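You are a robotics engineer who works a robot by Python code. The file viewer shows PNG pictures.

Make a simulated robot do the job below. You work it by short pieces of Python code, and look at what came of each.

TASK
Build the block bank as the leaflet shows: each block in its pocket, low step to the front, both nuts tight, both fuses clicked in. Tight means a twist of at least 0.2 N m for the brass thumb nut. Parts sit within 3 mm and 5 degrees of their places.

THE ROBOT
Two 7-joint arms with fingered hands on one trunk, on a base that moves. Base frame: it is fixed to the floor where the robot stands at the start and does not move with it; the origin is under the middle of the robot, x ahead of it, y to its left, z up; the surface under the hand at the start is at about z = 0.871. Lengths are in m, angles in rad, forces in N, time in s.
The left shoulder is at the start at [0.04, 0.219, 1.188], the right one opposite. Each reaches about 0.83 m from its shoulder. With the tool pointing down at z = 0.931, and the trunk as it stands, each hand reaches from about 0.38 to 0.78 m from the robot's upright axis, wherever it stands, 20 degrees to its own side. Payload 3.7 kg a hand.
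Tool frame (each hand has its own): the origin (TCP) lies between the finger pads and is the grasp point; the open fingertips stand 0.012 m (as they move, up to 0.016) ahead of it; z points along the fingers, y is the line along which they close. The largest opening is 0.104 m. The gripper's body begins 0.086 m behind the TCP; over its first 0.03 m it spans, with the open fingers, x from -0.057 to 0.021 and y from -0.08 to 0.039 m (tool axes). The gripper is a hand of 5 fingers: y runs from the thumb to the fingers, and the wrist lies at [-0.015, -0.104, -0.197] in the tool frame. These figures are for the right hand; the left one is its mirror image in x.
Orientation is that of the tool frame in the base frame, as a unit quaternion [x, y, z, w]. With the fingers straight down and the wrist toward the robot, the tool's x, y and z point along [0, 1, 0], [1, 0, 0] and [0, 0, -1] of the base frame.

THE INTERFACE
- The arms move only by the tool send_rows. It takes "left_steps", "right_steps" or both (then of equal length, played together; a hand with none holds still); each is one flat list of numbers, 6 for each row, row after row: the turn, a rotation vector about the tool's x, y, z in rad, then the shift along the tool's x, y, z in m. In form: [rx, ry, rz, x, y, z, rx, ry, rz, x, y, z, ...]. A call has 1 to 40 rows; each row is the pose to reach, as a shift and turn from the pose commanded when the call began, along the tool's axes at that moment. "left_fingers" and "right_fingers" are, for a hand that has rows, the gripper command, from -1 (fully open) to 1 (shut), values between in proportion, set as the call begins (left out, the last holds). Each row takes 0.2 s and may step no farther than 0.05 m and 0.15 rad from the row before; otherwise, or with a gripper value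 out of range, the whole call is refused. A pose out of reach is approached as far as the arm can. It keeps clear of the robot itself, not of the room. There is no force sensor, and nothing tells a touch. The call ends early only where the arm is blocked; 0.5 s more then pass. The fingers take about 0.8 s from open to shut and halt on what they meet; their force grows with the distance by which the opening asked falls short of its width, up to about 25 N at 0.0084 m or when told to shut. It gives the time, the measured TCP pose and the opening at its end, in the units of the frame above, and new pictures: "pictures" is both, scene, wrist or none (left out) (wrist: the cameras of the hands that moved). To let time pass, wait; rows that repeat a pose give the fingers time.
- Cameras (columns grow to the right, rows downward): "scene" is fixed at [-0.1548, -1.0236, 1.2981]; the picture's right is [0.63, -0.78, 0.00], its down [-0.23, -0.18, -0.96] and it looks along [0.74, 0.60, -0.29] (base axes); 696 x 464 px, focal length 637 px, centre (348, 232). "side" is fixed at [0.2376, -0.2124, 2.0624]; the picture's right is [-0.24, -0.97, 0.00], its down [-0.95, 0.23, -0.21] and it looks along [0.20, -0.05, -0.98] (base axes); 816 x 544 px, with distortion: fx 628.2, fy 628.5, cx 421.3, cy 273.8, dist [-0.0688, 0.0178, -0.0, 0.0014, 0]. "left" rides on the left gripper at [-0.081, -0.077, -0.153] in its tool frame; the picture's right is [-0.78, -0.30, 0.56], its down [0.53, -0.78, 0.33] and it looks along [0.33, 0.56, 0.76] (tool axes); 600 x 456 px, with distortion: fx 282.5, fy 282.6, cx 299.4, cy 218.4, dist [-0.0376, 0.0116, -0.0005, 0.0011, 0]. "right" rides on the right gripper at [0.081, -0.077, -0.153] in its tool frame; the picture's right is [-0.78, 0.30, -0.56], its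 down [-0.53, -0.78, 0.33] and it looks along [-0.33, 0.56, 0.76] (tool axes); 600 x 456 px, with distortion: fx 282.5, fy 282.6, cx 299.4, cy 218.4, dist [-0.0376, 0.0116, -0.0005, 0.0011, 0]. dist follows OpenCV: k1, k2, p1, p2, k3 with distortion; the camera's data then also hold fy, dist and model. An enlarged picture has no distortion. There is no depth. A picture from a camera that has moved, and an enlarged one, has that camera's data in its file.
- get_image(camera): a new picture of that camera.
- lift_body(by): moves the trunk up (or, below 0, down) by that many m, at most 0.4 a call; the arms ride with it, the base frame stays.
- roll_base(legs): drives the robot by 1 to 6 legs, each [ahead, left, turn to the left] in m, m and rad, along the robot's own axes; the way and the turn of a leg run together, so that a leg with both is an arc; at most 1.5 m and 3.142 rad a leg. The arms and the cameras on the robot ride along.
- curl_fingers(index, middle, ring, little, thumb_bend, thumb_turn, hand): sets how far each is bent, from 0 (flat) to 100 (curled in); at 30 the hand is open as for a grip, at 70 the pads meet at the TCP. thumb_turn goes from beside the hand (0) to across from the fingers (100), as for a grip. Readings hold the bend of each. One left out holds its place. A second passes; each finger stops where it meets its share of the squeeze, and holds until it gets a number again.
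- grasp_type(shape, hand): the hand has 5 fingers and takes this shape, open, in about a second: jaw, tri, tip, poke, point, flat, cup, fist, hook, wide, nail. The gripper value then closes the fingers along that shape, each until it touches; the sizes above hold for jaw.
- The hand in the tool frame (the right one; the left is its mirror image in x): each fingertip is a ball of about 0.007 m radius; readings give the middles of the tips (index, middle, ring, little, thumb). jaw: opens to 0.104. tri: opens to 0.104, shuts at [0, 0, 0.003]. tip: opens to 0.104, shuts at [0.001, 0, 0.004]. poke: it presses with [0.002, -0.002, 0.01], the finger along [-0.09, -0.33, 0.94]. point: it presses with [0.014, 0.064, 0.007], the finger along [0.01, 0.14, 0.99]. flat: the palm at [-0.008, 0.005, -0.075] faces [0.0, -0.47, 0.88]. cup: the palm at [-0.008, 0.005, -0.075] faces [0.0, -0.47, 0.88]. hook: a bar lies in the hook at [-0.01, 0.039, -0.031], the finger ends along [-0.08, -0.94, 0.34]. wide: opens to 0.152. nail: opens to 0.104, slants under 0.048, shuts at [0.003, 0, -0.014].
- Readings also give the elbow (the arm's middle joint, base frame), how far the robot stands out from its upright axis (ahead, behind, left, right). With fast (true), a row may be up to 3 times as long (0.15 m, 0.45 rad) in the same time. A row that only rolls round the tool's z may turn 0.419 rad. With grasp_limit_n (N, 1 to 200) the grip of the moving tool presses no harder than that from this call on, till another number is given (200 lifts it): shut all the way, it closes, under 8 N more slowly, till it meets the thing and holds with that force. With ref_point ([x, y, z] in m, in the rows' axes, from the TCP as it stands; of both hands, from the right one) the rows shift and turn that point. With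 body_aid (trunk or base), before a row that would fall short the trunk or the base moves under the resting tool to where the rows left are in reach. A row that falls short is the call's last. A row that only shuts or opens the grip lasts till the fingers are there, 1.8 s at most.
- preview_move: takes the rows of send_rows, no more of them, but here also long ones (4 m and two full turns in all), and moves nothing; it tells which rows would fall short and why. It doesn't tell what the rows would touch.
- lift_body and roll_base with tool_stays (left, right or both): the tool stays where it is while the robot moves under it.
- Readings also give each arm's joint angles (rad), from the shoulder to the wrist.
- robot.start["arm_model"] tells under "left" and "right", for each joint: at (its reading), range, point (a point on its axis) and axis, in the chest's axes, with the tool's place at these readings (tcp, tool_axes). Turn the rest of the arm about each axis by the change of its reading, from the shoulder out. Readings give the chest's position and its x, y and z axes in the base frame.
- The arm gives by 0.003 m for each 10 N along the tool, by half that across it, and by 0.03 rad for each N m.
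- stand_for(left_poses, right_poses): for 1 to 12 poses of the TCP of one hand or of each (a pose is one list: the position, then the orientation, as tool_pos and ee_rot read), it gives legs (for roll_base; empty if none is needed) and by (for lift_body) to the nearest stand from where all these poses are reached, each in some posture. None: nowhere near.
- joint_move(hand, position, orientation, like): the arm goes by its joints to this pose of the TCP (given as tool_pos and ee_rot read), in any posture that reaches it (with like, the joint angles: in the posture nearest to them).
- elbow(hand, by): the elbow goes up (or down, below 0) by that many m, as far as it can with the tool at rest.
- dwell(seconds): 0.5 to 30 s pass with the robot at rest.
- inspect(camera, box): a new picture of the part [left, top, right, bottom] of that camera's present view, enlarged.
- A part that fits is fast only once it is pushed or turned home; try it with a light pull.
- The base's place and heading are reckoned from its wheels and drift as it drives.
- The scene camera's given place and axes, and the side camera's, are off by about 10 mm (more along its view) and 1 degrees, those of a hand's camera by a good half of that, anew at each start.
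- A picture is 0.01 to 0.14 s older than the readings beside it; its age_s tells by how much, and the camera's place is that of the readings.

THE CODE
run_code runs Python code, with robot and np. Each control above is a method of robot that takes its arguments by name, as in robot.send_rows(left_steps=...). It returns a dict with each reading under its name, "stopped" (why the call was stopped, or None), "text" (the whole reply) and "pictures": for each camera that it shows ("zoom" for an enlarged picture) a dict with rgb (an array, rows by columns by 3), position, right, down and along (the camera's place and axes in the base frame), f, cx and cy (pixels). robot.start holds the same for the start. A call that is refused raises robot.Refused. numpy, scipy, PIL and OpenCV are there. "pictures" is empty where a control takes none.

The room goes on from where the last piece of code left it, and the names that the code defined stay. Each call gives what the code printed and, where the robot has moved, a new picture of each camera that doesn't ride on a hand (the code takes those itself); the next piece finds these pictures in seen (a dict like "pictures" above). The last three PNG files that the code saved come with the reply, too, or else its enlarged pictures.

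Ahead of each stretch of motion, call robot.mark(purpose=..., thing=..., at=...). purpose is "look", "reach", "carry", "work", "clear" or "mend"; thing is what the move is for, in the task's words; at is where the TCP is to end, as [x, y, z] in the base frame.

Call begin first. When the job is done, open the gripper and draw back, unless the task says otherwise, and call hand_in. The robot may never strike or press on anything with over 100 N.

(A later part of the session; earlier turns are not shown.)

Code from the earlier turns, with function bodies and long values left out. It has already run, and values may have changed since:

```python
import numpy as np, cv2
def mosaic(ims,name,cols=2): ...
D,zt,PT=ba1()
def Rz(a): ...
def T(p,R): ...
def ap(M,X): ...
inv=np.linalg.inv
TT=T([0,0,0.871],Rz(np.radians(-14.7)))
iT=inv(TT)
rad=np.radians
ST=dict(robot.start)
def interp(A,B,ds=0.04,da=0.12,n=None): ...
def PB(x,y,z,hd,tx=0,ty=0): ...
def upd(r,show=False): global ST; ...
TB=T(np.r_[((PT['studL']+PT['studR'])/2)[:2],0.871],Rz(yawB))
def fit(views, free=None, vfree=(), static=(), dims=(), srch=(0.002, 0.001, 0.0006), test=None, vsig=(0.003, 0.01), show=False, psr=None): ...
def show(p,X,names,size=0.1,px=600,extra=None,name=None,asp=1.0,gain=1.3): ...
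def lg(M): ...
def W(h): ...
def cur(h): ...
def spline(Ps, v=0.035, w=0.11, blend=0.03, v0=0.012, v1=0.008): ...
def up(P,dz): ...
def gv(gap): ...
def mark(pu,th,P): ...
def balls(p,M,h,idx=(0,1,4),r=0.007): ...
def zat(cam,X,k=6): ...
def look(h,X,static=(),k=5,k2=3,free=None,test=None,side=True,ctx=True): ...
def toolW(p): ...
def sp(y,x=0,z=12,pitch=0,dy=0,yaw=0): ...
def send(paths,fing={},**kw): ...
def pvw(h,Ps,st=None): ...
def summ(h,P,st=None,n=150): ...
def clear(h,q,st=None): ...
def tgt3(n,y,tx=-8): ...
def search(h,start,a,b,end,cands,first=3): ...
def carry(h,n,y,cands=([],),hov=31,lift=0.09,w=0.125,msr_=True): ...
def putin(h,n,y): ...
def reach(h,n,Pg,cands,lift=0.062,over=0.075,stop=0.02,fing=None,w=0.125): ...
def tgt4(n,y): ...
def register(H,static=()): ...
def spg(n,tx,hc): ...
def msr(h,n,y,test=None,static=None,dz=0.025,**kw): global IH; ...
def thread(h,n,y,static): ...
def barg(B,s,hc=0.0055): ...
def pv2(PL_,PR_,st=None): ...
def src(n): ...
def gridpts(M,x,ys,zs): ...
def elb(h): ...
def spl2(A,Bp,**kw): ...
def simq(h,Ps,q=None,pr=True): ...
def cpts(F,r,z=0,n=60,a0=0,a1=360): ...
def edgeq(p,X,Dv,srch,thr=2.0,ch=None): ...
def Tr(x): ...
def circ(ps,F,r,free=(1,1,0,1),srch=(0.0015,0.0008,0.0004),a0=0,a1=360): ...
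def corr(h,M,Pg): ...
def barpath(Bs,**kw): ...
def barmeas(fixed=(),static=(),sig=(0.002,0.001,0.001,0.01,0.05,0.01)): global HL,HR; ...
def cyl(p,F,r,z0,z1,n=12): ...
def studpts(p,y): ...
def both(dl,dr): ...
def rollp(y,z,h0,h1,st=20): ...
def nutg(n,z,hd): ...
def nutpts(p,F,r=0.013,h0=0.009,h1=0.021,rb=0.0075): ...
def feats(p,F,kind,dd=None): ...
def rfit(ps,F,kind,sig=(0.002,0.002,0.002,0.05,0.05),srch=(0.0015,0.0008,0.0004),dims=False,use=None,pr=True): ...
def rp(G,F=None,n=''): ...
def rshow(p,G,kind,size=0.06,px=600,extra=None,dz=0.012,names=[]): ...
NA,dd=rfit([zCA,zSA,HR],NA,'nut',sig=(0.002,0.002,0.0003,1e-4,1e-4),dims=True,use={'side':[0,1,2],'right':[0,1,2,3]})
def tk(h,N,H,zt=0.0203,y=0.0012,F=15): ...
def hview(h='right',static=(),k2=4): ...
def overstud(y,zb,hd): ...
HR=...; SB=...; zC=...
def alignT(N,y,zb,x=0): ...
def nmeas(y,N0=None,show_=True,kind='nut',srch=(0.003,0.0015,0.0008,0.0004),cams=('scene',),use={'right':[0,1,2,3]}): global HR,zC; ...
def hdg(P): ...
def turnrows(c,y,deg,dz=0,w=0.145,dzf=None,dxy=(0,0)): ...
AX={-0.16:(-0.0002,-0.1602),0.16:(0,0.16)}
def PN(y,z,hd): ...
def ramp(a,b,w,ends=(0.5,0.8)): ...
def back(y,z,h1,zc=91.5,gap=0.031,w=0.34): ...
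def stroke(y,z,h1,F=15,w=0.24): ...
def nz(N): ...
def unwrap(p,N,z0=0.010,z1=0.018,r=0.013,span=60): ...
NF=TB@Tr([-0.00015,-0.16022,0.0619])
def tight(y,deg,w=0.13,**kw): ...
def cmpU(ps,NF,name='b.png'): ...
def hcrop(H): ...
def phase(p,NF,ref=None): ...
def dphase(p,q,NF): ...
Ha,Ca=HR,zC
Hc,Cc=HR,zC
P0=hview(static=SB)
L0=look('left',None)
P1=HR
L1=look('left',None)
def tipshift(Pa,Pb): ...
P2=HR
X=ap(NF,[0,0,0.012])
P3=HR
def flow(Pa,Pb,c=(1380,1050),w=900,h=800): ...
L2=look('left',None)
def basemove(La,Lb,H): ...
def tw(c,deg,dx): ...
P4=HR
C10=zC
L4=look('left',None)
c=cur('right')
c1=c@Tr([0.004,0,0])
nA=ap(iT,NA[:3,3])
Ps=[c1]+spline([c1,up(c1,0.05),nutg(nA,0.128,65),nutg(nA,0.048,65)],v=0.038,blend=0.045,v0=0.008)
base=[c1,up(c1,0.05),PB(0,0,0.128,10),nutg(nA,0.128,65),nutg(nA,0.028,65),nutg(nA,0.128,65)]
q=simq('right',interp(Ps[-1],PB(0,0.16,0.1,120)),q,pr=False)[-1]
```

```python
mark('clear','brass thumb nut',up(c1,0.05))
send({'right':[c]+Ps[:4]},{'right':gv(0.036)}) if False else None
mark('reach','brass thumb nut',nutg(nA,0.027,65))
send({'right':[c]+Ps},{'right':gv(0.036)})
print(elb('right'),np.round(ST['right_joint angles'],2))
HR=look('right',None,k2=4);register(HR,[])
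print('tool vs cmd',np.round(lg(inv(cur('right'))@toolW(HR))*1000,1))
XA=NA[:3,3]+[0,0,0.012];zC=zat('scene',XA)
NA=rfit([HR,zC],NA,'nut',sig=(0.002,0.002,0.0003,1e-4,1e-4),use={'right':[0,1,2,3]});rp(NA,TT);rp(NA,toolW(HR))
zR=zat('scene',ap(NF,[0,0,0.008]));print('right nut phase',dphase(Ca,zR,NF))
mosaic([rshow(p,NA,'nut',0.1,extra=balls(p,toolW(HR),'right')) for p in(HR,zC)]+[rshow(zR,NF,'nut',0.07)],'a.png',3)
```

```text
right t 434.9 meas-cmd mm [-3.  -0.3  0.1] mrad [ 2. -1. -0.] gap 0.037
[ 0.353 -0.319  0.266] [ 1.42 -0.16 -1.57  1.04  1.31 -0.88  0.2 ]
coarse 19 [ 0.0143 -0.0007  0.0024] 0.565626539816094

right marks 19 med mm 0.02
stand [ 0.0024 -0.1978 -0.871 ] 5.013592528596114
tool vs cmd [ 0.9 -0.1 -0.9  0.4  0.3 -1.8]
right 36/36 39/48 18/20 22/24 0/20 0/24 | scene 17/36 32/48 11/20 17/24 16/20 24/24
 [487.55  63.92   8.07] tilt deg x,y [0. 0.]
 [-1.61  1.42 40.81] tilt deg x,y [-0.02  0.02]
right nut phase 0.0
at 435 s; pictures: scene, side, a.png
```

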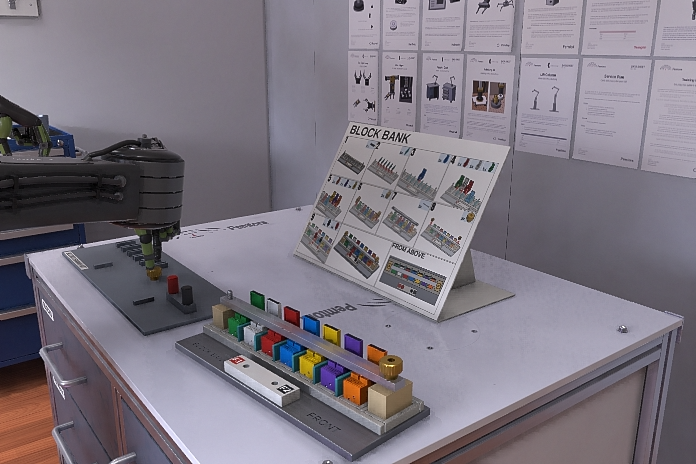

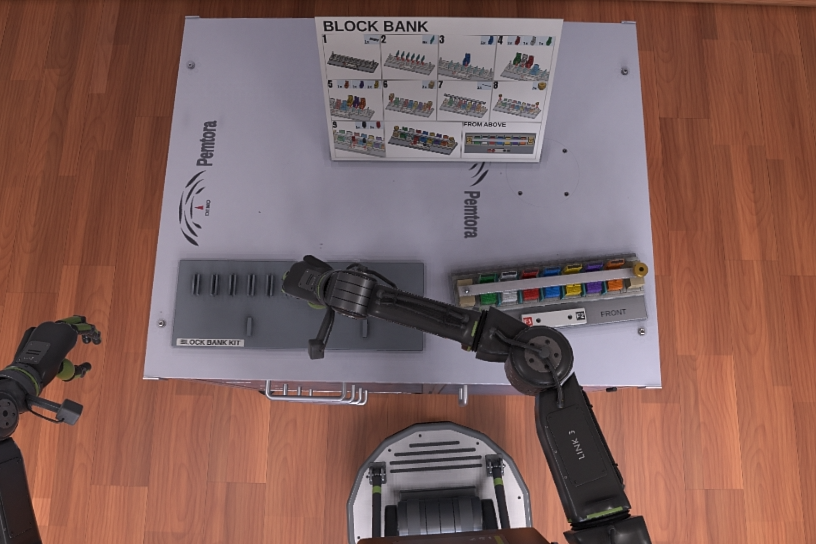

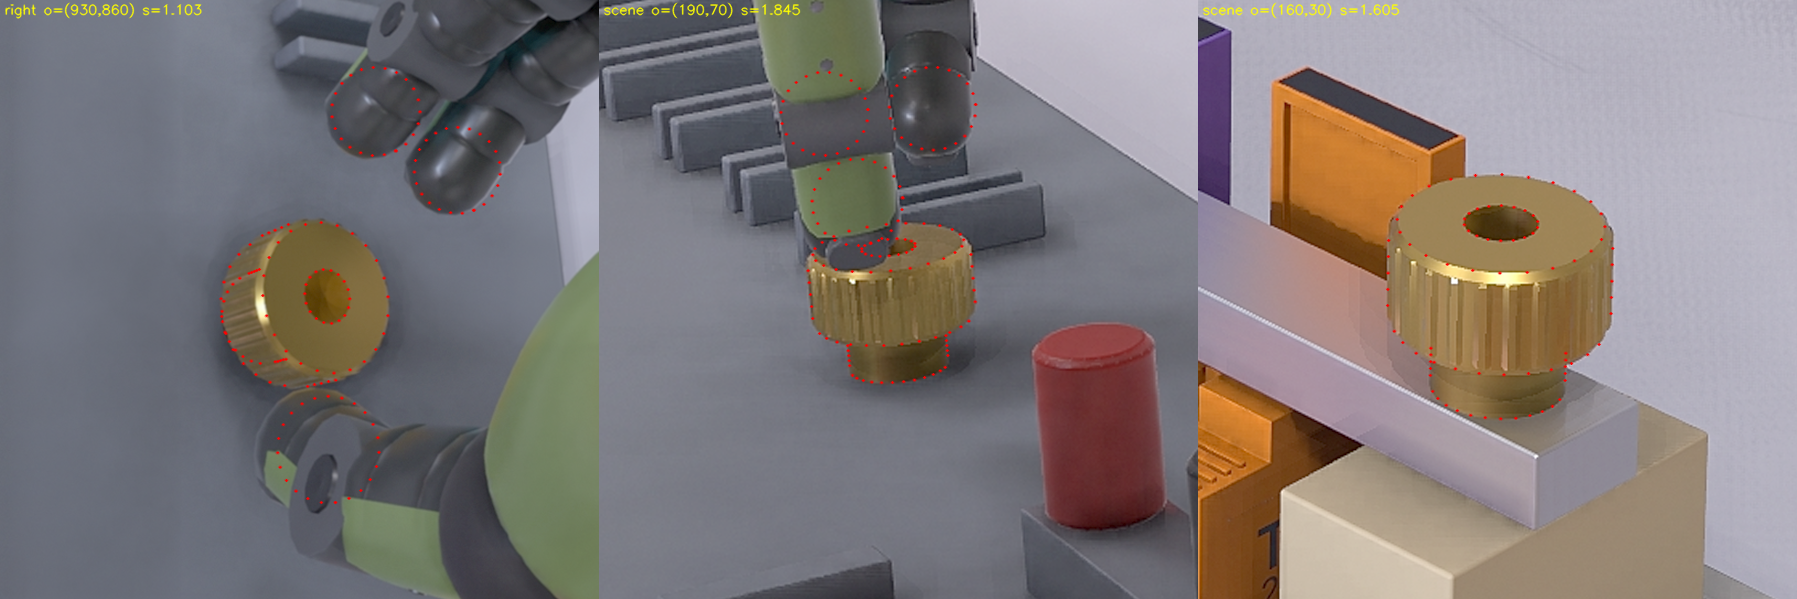

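```python
XS=ap(TB,[0,0.16,0.068]);zL=zat('scene',XS);zLs=zat('side',XS)
zFc=zat('scene',(PT['fuseR']+PT['fuseK'])/2-[0,0,0.015])
tk('right',NA,HR,zt=0.0195,y=0.0,F=15)
HR=hview();zC=zat('scene',XA)
NA=rfit([HR,zC],NA,'nut',use={'right':[0,1,2,3],'scene':[1,2,4,5]});rp(NA,TT);rp(NA,toolW(HR))
mosaic([rshow(p,NA,'nut',0.07) for p in(HR,zC)]+[show(p,XS,['bar'],0.05,extra=studpts(p,0.16),gain=1.4) for p in(zL,zLs)],'a.png')
```

```text
right t 435.7 meas-cmd mm [-1.5  0.2 -1. ] mrad [ 1. -3.  4.] gap 0.037
right t 437.0 meas-cmd mm [-1.6 -0.3  0.8] mrad [-1. -2.  2.] gap 0.0209
[[0.0086, 0.0138, 0.0043], [-0.0087, 0.0162, 0.0028], [-0.0247, -0.0075, -0.0563], [-0.0362, -0.0076, -0.0617], [-0.0001, -0.0194, 0.0033]]

right marks 19 med mm 0.03
tool vs cmd [ 0.9  0.4 -0.6 -0.1  0.2 -1.3]
right 36/36 43/48 16/20 14/24 0/20 0/24 | scene 0/36 20/48 16/20 0/24 9/20 24/24
 [486.83  62.09   7.93] tilt deg x,y [-0.3   0.43]
 [-0.14 -2.54 19.41] tilt deg x,y [-0.46 -0.27]
at 437 s; pictures: scene, side, a.png
```

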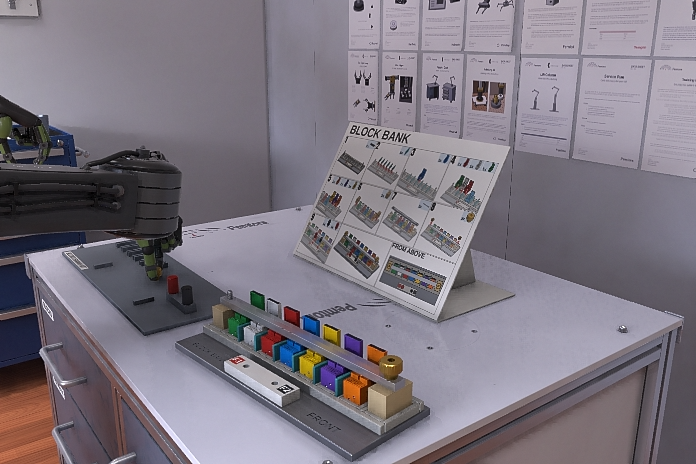

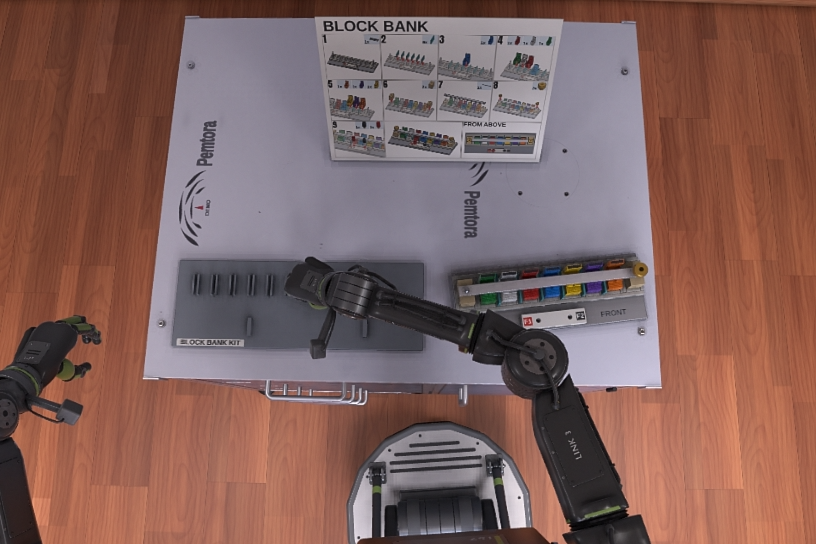

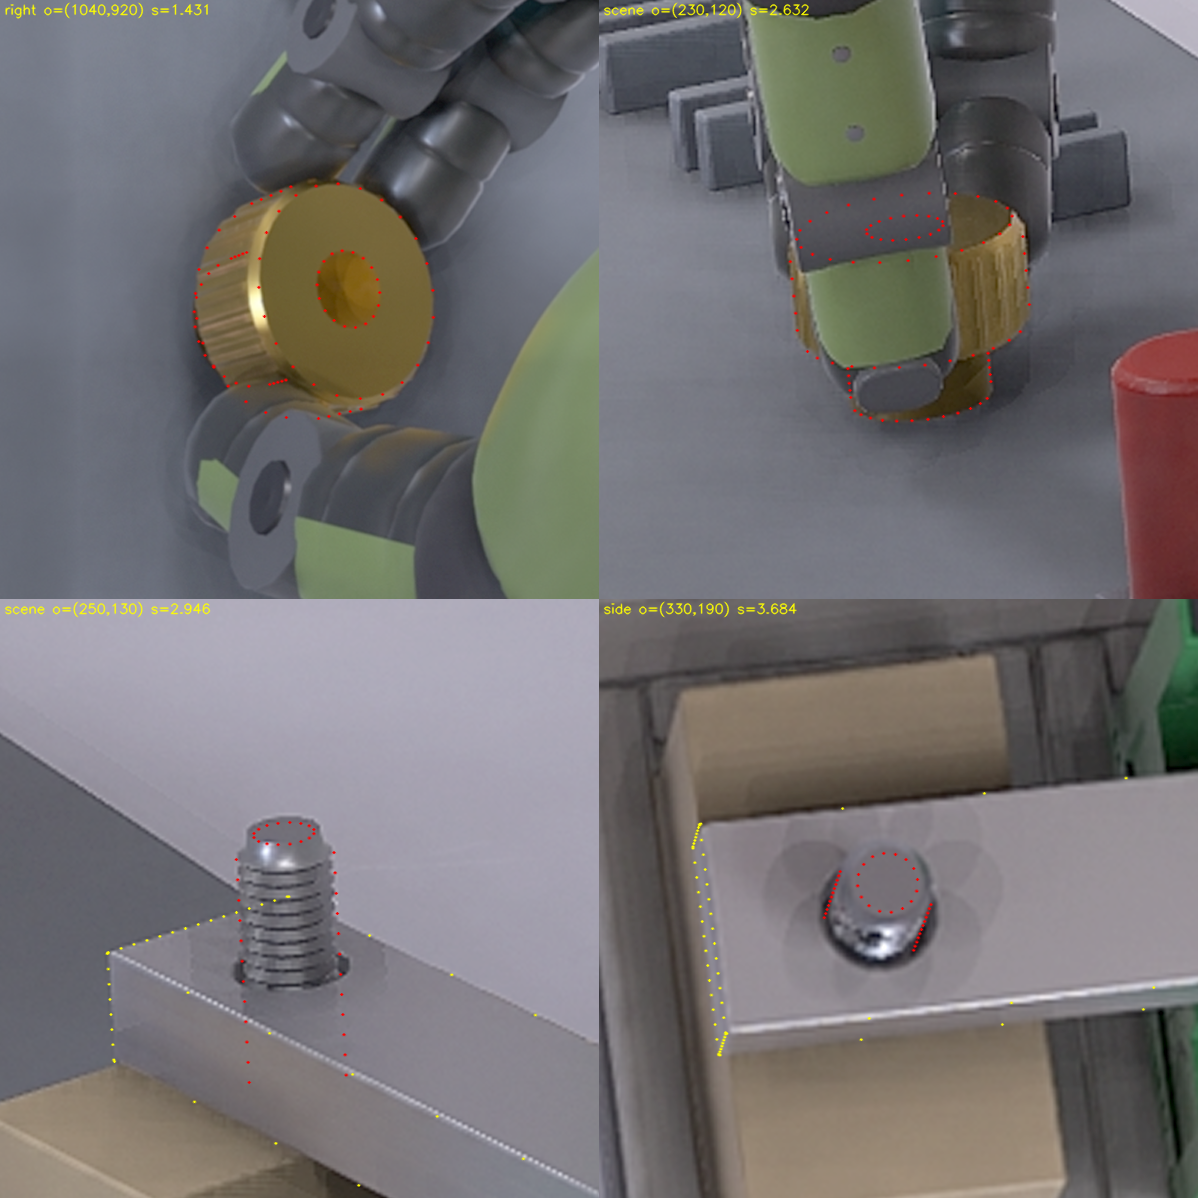

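```python
IH=inv(toolW(HR))@NA;c=cur('right')
def overstud(y,zb,hd): return PB(0,y,zb/1000+0.0194,hd)@Tr([0.001,0.0022,0])
Ps=spline([c,up(c,0.092),overstud(0.16,100,100),overstud(0.16,79.0,100)],v=0.038,blend=0.05,v0=0.008,v1=0.006);print(len(Ps))
if pvw('right',Ps):
    mark('carry','brass thumb nut',overstud(0.16,66,100));send({'right':Ps})
    print(elb('right'),np.round(ST['right_joint angles'],2))
    HR=hview(static=SB);N=toolW(HR)@IH;XL=ap(TB,[0,0.16,0.085]);zC=zat('scene',XL);zS=zat('side',XL)
    N=rfit([HR],N,'nut',sig=(0.002,0.002,0.0004,0.02,0.02),use={'right':[0,1,2,3]},srch=(0.003,0.0015,0.0008,0.0004));rp(N);rp(N,toolW(HR))
    mosaic([rshow(p,N,'nut',0.07,extra=studpts(p,0.16),dz=0.005) for p in(HR,zC,zS)],'a.png',3)
```

```text
14
every row is in reach
right t 440.2 meas-cmd mm [-0.4 -1.9 -0.6] mrad [2. 6. 0.] gap 0.0182
[ 0.343 -0.535  0.264] [ 1.34  0.52 -1.27  1.38  1.88 -1.35 -1.  ]
right/pl5:30/37 right/pl6:18/36 right/gr:145/159 right/wh:104/137 right/re:21/22 right/spB:56/78 right/bar:29/39
right marks 26 med mm 0.04
tool vs cmd [-0.   1.  -0.9 -1.1  5.2  0.5]
right 36/36 41/48 10/20 12/24 0/20 0/24
 [ -1.5  161.9   79.63] tilt deg x,y [1.68 1.4 ]
 [ 0.09 -1.05 19.67] tilt deg x,y [ 1.6  -1.15]
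at 440 s; pictures: scene, side, a.png
```

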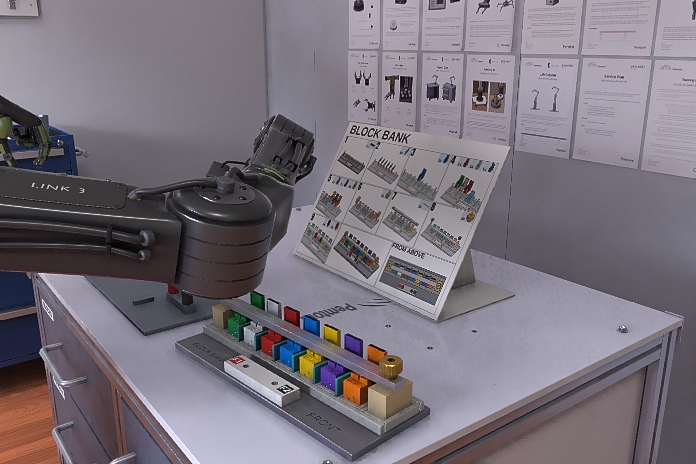

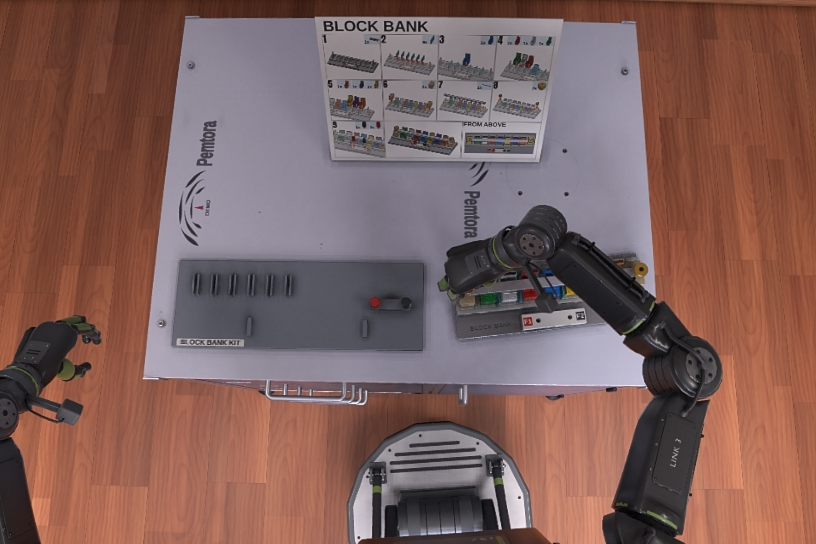

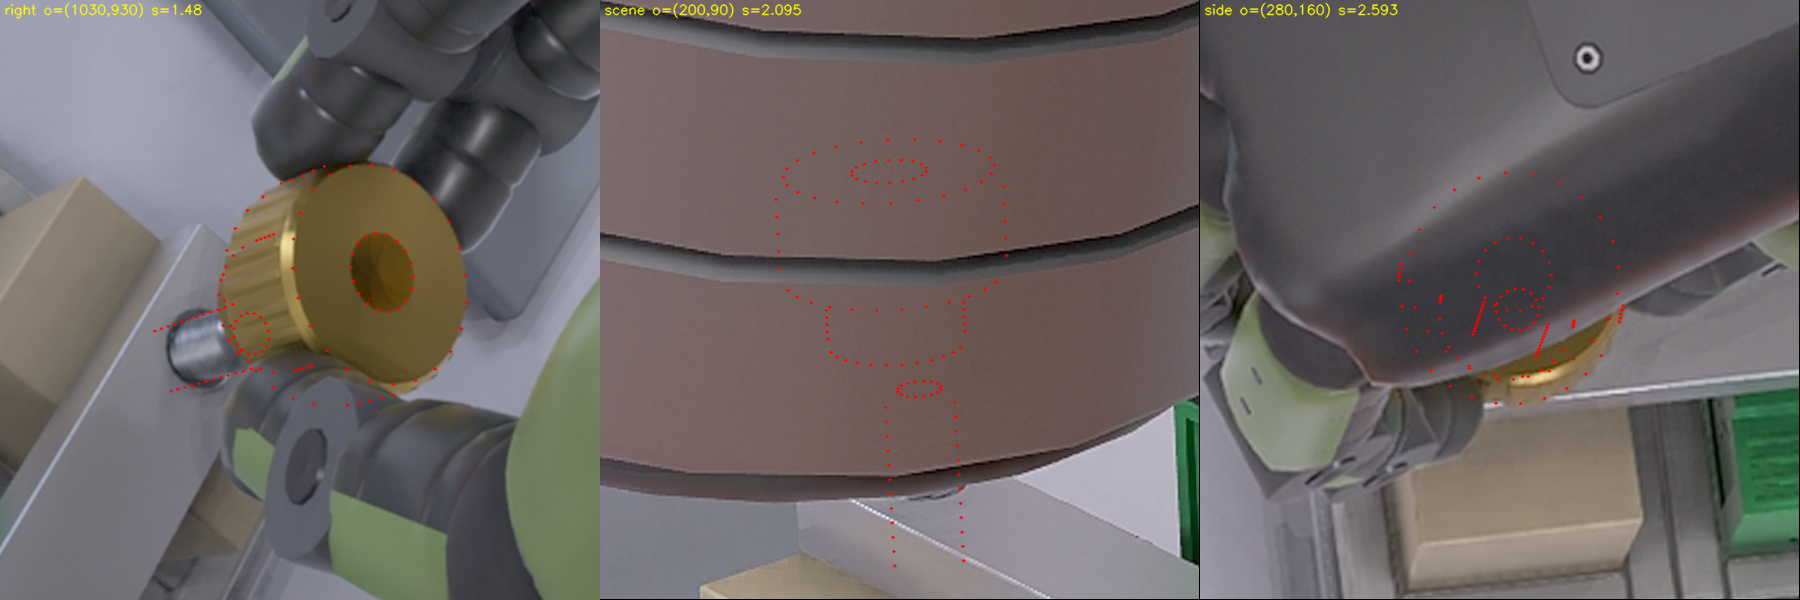

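```python
N=rfit([HR,zS],N,'nut',sig=(0.001,0.001,0.0004,0.02,0.02),use={'right':[0,1,2,3],'side':[1,3]},srch=(0.0008,0.0004));rp(N);rp(N,toolW(HR))
c=cur('right');A=alignT(N,0.16,76.5)@c;IHc=inv(c)@N
send({'right':[interp(c,A,n=2)[0],A,up(A,-0.0025),up(A,-0.0055),up(A,-0.008),up(A,-0.0098)]})
def nmeas2(y,N0,sz=0.0005,show_=True):
    global HR,zC,zS
    HR=hview(static=SB);X=N0[:3,3]+[0,0,0.008];zC=zat('scene',X);zS=zat('side',X)
    N=rfit([HR],N0,'nut',sig=(0.002,0.002,sz,0.02,0.02),use={'right':[0,1,2,3]},srch=(0.003,0.0015,0.0008,0.0004));rp(N,TB,'board');rp(N,toolW(HR),'tool')
    if show_: mosaic([rshow(p,N,'nut',0.07,extra=studpts(p,y),dz=0.005) for p in(HR,zC,zS)],'a.png',3)
    return N
N=nmeas2(0.16,cur('right')@IHc,0.001)
```

```text
right 36/36 39/48 9/20 12/24 0/20 0/24 | side 0/36 14/48 0/20 9/24 0/20 0/24
 [ -1.64 161.91  79.62] tilt deg x,y [2.09 1.41]
 [ 0.22 -1.03 19.68] tilt deg x,y [ 2.   -1.09]
right t 441.8 meas-cmd mm [-0.2 -0.2  0.5] mrad [5. 2. 1.] gap 0.0181
right/pl5:25/29 right/pl6:29/38 right/gr:135/152 right/wh:99/139 right/re:17/17 right/spB:48/69 right/bar:27/34
right marks 25 med mm 0.04
tool vs cmd [-0.1  1.2 -1.1 -4.3  1.7  0.6]
right 36/36 44/48 11/20 13/24 0/20 0/24
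board [  0.13 160.4   66.51] tilt deg x,y [0.35 0.07]
tool [ 0.12 -0.96 20.03] tilt deg x,y [ 2.56 -1.28]
at 442 s; pictures: scene, side, a.png
```

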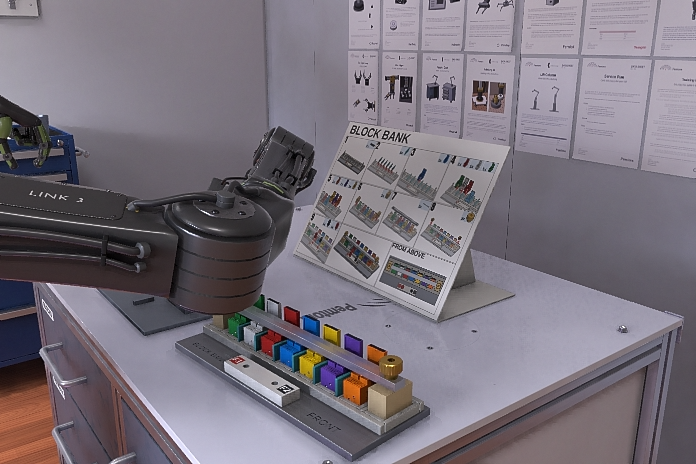

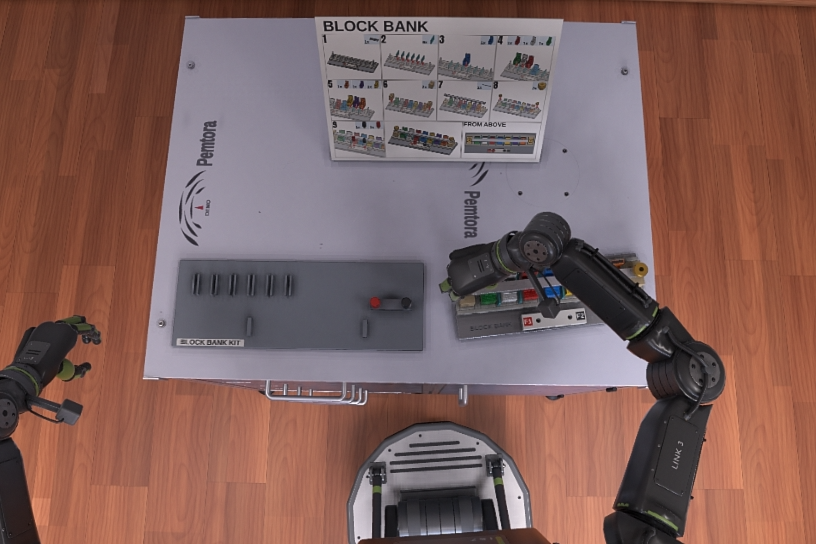

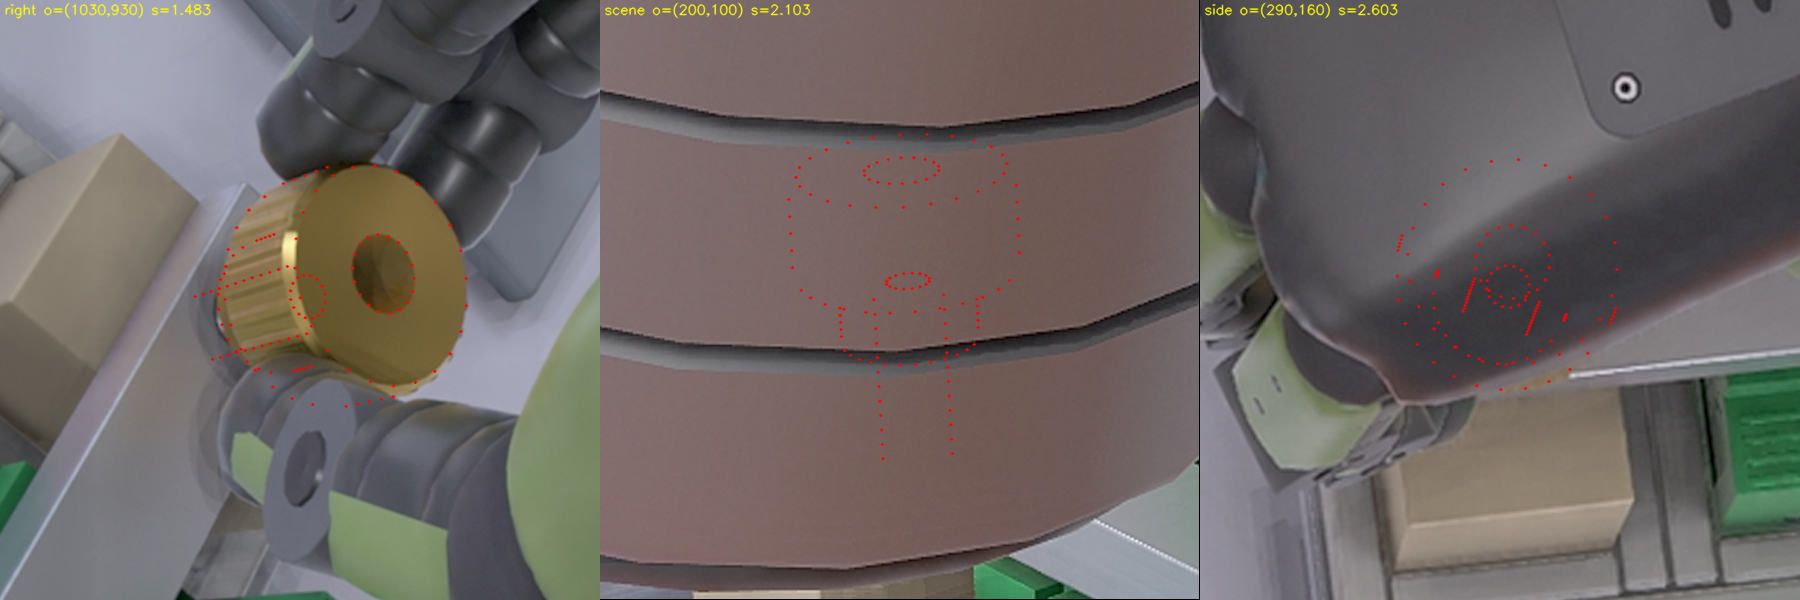

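```python
c=cur('right');Ps=turnrows(c,0.16,-(hdg(c)+95),dz=-0.6,dzf=-1.4);print(len(Ps),hdg(c))
if pvw('right',Ps):
    mark('work','brass thumb nut',Ps[-1]);send({'right':Ps})
    print(elb('right'),np.round(ST['right_joint angles'],2))
    N=nmeas(0.16,sp(0.16,0,66.3))
```

```text
25 100.02053897308426
every row is in reach
right t 447.1 meas-cmd mm [ 0.  -1.9  1.6] mrad [-2. -8.  0.] gap 0.0187
[ 0.37  -0.377  0.363] [ 1.74  0.02 -1.96  1.22  1.64 -1.89  2.72]
right/pl1:13/21 right/pl2:18/23 right/pl3:23/26 right/pl4:23/25 right/pl5:19/21 right/pl6:11/19 right/gr:79/96 right/wh:68/92 right/re:66/80 right/bl:65/98 right/ye:73/96 right/pu:61/95 right/or:55/94 right/spA:57/73 right/spB:44/54 right/bar:39/87
right marks 16 med mm 0.07
tool vs cmd [-1.2  1.5 -1.7 -0.3  7.2 -3.8]
right 36/36 39/48 10/20 15/24 0/20 0/24 | scene 22/36 21/48 9/20 10/24 17/20 24/24
board [ -0.13 159.9   66.38] tilt deg x,y [-0.13  0.38]
tool [ 1.19 -1.43 18.82] tilt deg x,y [ 2.06 -0.67]
at 447 s; pictures: scene, side, a.png
```

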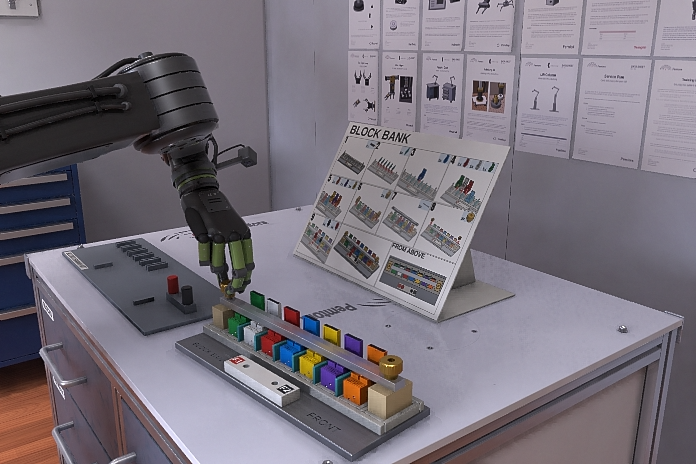

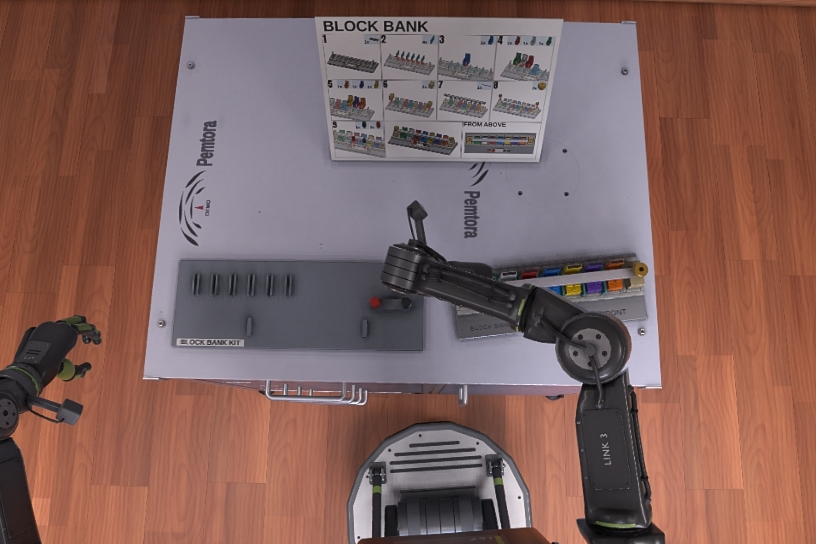

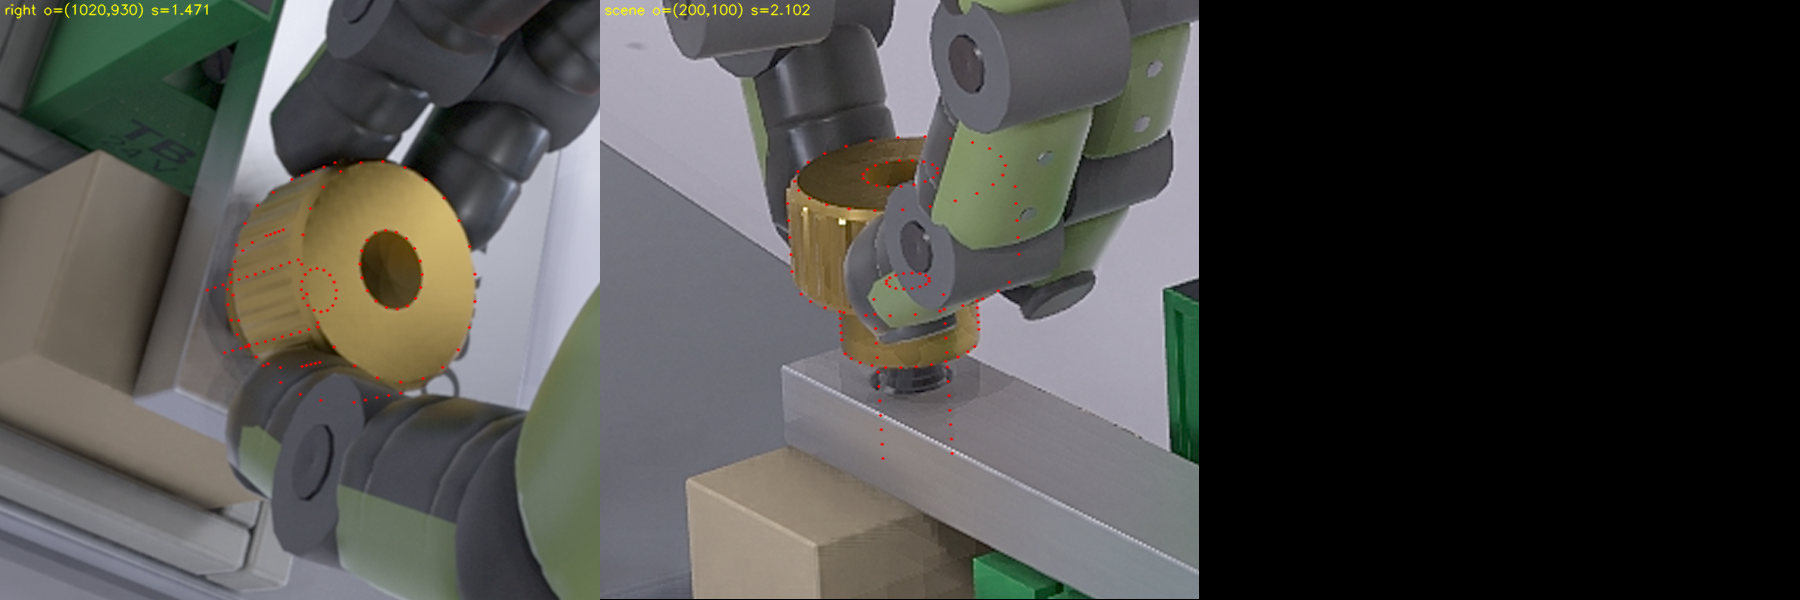

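```python
AX[0.16]=(-0.0001,0.1599)
def back(y,z,h1,zc=91.5,gap=0.031,w=0.34):
    c=cur('right');h0=hdg(c);hs=ramp(h0+7,h1-8,w,(0.75,))
    Ps=[c,PN(y,zc,h0+7)]+[PN(y,zc,h) for h in hs]+[PN(y,z,h1)]
    mark('reach','brass thumb nut',Ps[-1]);r=send({'right':Ps},{'right':gv(gap)});assert not r.get('stopped') and abs(hdg(W('right'))-h1)<2
def cyc(n):
    global N
    for k in range(n):
        z=nz(N);back(0.16,z+19.2,100);stroke(0.16,z+18.9,-95)
        N=nmeas(0.16,sp(0.16,0,z-0.67))
        if abs(z-0.67-nz(N))>0.25: print('unexpected');break
cyc(3);print(elb('right'),np.round(ST['right_joint angles'],2))
```

```text
right t 451.0 meas-cmd mm [-1.  -0.3  0.2] mrad [8. 2. 4.] gap 0.031
right t 455.3 meas-cmd mm [ 1.1 -1.8  1. ] mrad [ 1. -8.  4.] gap 0.0165
right/pl1:18/21 right/pl2:24/27 right/pl3:24/26 right/pl4:23/27 right/pl5:16/19 right/pl6:13/17 right/gr:82/102 right/wh:64/87 right/re:70/79 right/bl:78/99 right/ye:63/96 right/pu:61/95 right/or:60/94 right/spA:57/73 right/spB:39/54 right/bar:42/83
right marks 17 med mm 0.08
tool vs cmd [ 0.3  0.9 -0.3  3.7  7.6 -4.4]
right 36/36 38/48 9/20 14/24 0/20 0/24 | scene 24/36 19/48 10/20 9/24 16/20 24/24
board [ -0.05 159.98  65.66] tilt deg x,y [-0.21  0.3 ]
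tool [-0.45 -0.94 19.96] tilt deg x,y [-0.2   0.49]
right t 459.8 meas-cmd mm [ 0.1 -1.9 -0.1] mrad [ 4.  2. -4.] gap 0.0297
right t 464.3 meas-cmd mm [ 0.3 -1.8 -0.2] mrad [ 0.  4. -6.] gap 0.017
right/pl1:17/21 right/pl2:20/23 right/pl3:24/25 right/pl4:23/26 right/pl5:18/23 right/pl6:18/20 right/gr:80/99 right/wh:69/94 right/re:71/84 right/bl:68/99 right/ye:67/96 right/pu:67/94 right/or:60/94 right/spA:58/72 right/spB:45/59 right/bar:38/89
right marks 16 med mm 0.07
tool vs cmd [-0.9  0.4 -0.2 -0.3 -1.   4.6]
right 36/36 40/48 5/20 15/24 0/20 0/24 | scene 23/36 17/48 11/20 12/24 16/20 24/24
board [ -0.14 159.83  65.06] tilt deg x,y [-0.19  0.48]
tool [ 0.92 -0.31 19.72] tilt deg x,y [0.3  0.44]
right t 468.1 meas-cmd mm [-0.  -0.9 -1.3] mrad [4. 6. 0.] gap 0.0312
right t 472.6 meas-cmd mm [ 0.4 -0.6 -1.2] mrad [-0. -4.  2.] gap 0.0168
right/pl1:16/24 right/pl2:22/23 right/pl3:22/24 right/pl4:22/26 right/pl5:11/15 right/pl6:16/21 right/gr:83/99 right/wh:70/88 right/re:63/78 right/bl:76/99 right/ye:63/97 right/pu:63/95 right/or:61/94 right/spA:57/74 right/spB:47/54 right/bar:38/86
right marks 17 med mm 0.07
tool vs cmd [-1.3 -0.1 -0.1  2.7  4.1 -3.4]
right 36/36 39/48 10/20 16/24 0/20 0/24 | scene 18/36 21/48 10/20 12/24 17/20 24/24
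board [ -0.11 159.91  64.39] tilt deg x,y [-0.12  0.36]
tool [ 1.17  0.18 19.71] tilt deg x,y [-0.09  0.5 ]
[ 0.366 -0.381  0.359] [ 1.74  0.04 -1.94  1.27  1.61 -1.88  2.77]
at 473 s; pictures: scene, side, a.png
```

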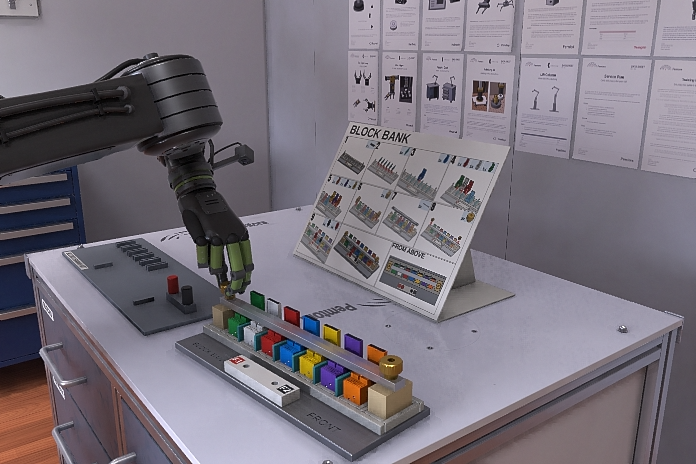

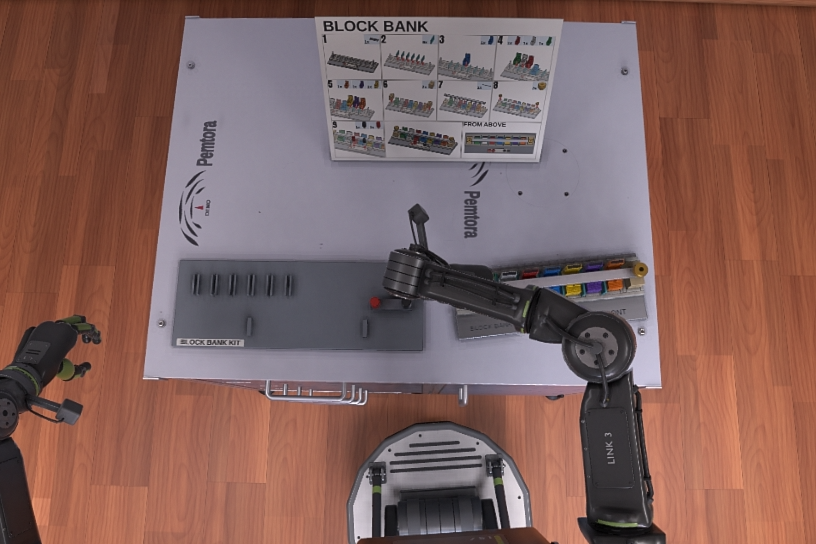

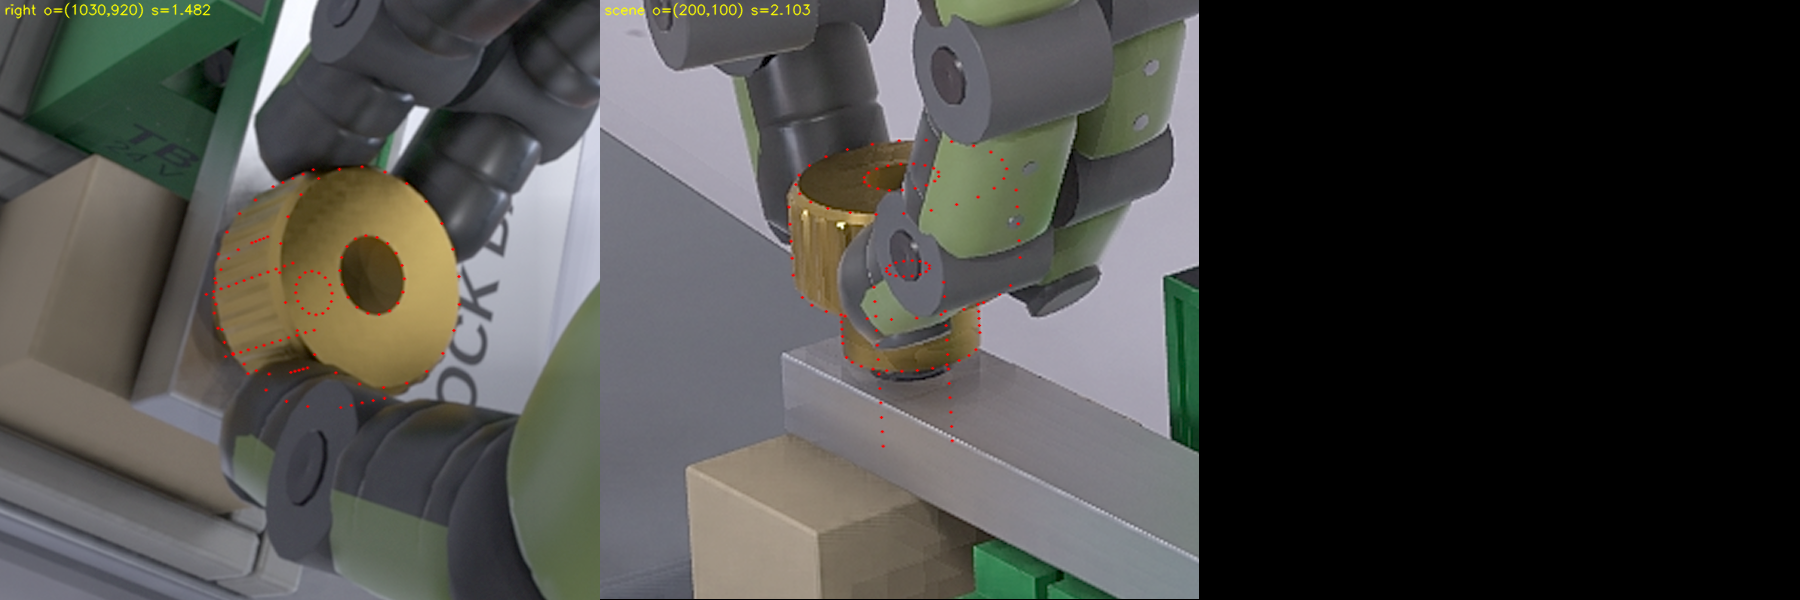

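```python
for h1 in(-105,-115,-125): print(h1,end=' ');pvw('right',[PN(0.16,83,h) for h in np.linspace(-95,h1,5)[1:]])
simq('right',[PN(0.16,83,h) for h in(-95,-105,-115,-125)]);
print([ (k,ST[k]) for k in ST if 'allow' in k])
```

```text
-105 every row is in reach
-115 every row is in reach
-125 every row is in reach
[ 499. -223.   83.] [ 1.73  0.05 -1.94  1.28  1.62 -1.88  2.78] elb [ 373. -380.  360.] wr [ 480. -119.  280.] 0.0
[ 499. -223.   83.] [ 1.71  0.02 -1.93  1.18  1.68 -1.93  2.88] elb [ 373. -372.  353.] wr [ 498. -117.  280.] 0.0
[ 499. -223.   83.] [ 1.77 -0.04 -2.09  1.08  1.9  -1.86  2.95] elb [ 367. -354.  370.] wr [ 517. -119.  280.] 0.2
[ 499. -223.   83.] [ 1.88 -0.16 -2.41  0.98  2.28 -1.74  2.95] elb [ 353. -321.  398.] wr [ 535. -123.  280.] 0.2
[("left joints allow a turn about the tool's z of", [1.222, -1.745]), ("right joints allow a turn about the tool's z of", [0.698, -2.443])]
at 473 s; pictures: scene, side
```

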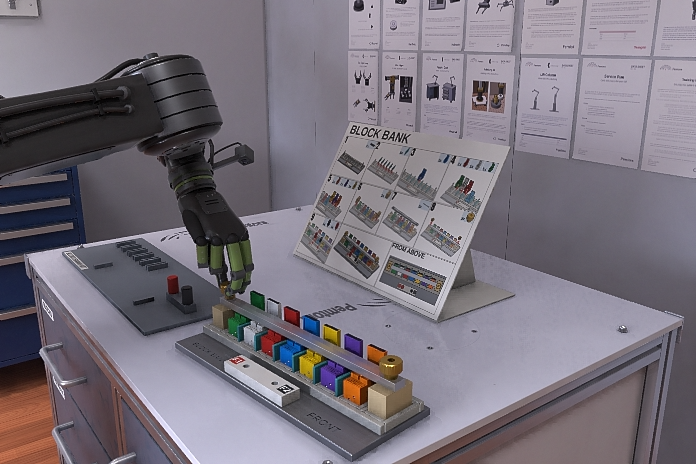

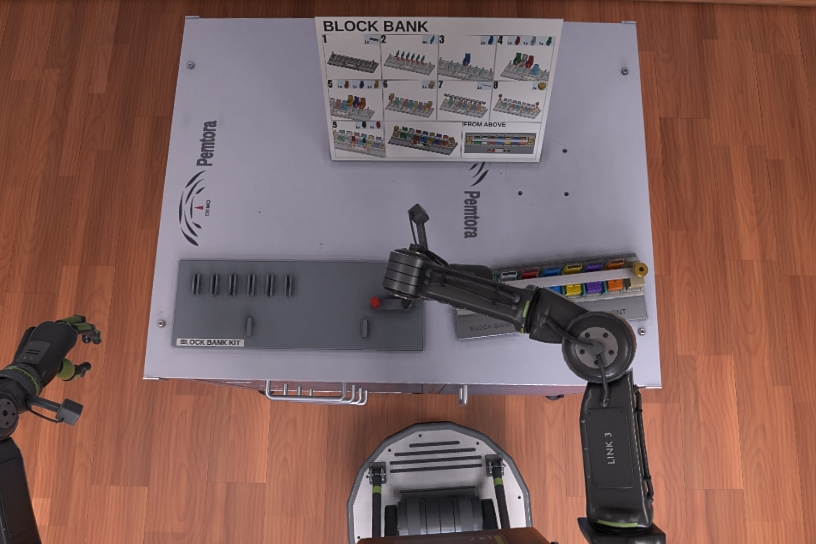

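```python
for k in range(3):
    z=nz(N);back(0.16,z+19.4,102);stroke(0.16,z+19.1,-115)
    N=nmeas(0.16,sp(0.16,0,z-0.74))
    if abs(z-0.74-nz(N))>0.25: print('unexpected');break
print(elb('right'),np.round(ST['right_joint angles'],2))
```

```text
right t 476.5 meas-cmd mm [-0.3 -1.6 -0.7] mrad [8. 4. 6.] gap 0.0312
right t 481.6 meas-cmd mm [ 1.8 -0.9 -0.3] mrad [-6. -7.  2.] gap 0.0175
right/pl1:18/20 right/pl2:22/24 right/pl3:24/28 right/pl4:31/32 right/pl5:23/28 right/pl6:23/28 right/gr:75/102 right/wh:86/102 right/re:72/73 right/bl:81/103 right/ye:73/95 right/pu:75/94 right/or:53/58 right/spA:36/43 right/spB:41/45 right/bar:32/58
right marks 13 med mm 0.05
tool vs cmd [-0.5 -0.1  0.2 -0.2  7.1 -1.4]
right 36/36 39/48 9/20 15/24 0/20 0/24 | scene 4/36 8/48 9/20 9/24 4/20 23/24
board [  0.04 160.2   63.54] tilt deg x,y [-0.37 -0.41]
tool [ 0.31 -0.23 19.71] tilt deg x,y [-0.25 -0.54]
right t 485.6 meas-cmd mm [-0.2 -1.2 -0.5] mrad [6. 4. 2.] gap 0.0322
right t 490.2 meas-cmd mm [ 0.9 -2.3 -0.9] mrad [1. 2. 2.] gap 0.0195
right/pl1:19/21 right/pl2:23/25 right/pl3:24/30 right/pl4:28/29 right/pl5:23/29 right/pl6:25/34 right/gr:72/100 right/wh:85/101 right/re:69/71 right/bl:79/103 right/ye:74/95 right/pu:76/94 right/or:54/61 right/spA:39/45 right/spB:39/47 right/bar:30/57
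right marks 13 med mm 0.08
tool vs cmd [ -0.8   0.4   0.1  -1.    0.2 -18.4]
right 36/36 40/48 9/20 14/24 0/20 0/24 | scene 0/36 15/48 7/20 10/24 6/20 24/24
board [  0.02 160.05  62.8 ] tilt deg x,y [-0.23  0.08]
tool [ 0.84 -0.61 19.77] tilt deg x,y [ 0.24 -0.08]
right t 494.3 meas-cmd mm [-2.3 -1.  -0.3] mrad [8. 4. 6.] gap 0.0331
right t 498.9 meas-cmd mm [-0.3 -1.8  0.3] mrad [-3.  5. -3.] gap 0.0193
right/pl1:20/21 right/pl2:22/23 right/pl3:25/30 right/pl4:25/30 right/pl5:21/27 right/pl6:25/33 right/gr:85/100 right/wh:85/101 right/re:68/69 right/bl:79/103 right/ye:76/95 right/pu:75/94 right/or:51/54 right/spA:32/40 right/spB:38/45 right/bar:34/58
right marks 13 med mm 0.08
tool vs cmd [-0.5  0.6  0.4 -2.9  0.3 -2.4]
right 36/36 36/48 6/20 15/24 0/20 0/24 | scene 3/36 11/48 7/20 9/24 5/20 24/24
board [ -0.05 160.01  62.03] tilt deg x,y [-0.11  0.11]
tool [ 0.55 -0.78 19.52] tilt deg x,y [ 0.13 -0.11]
[ 0.368 -0.365  0.359] [ 1.72 -0.02 -2.    1.05  1.82 -1.92  2.96]
at 499 s; pictures: scene, side, a.png
```

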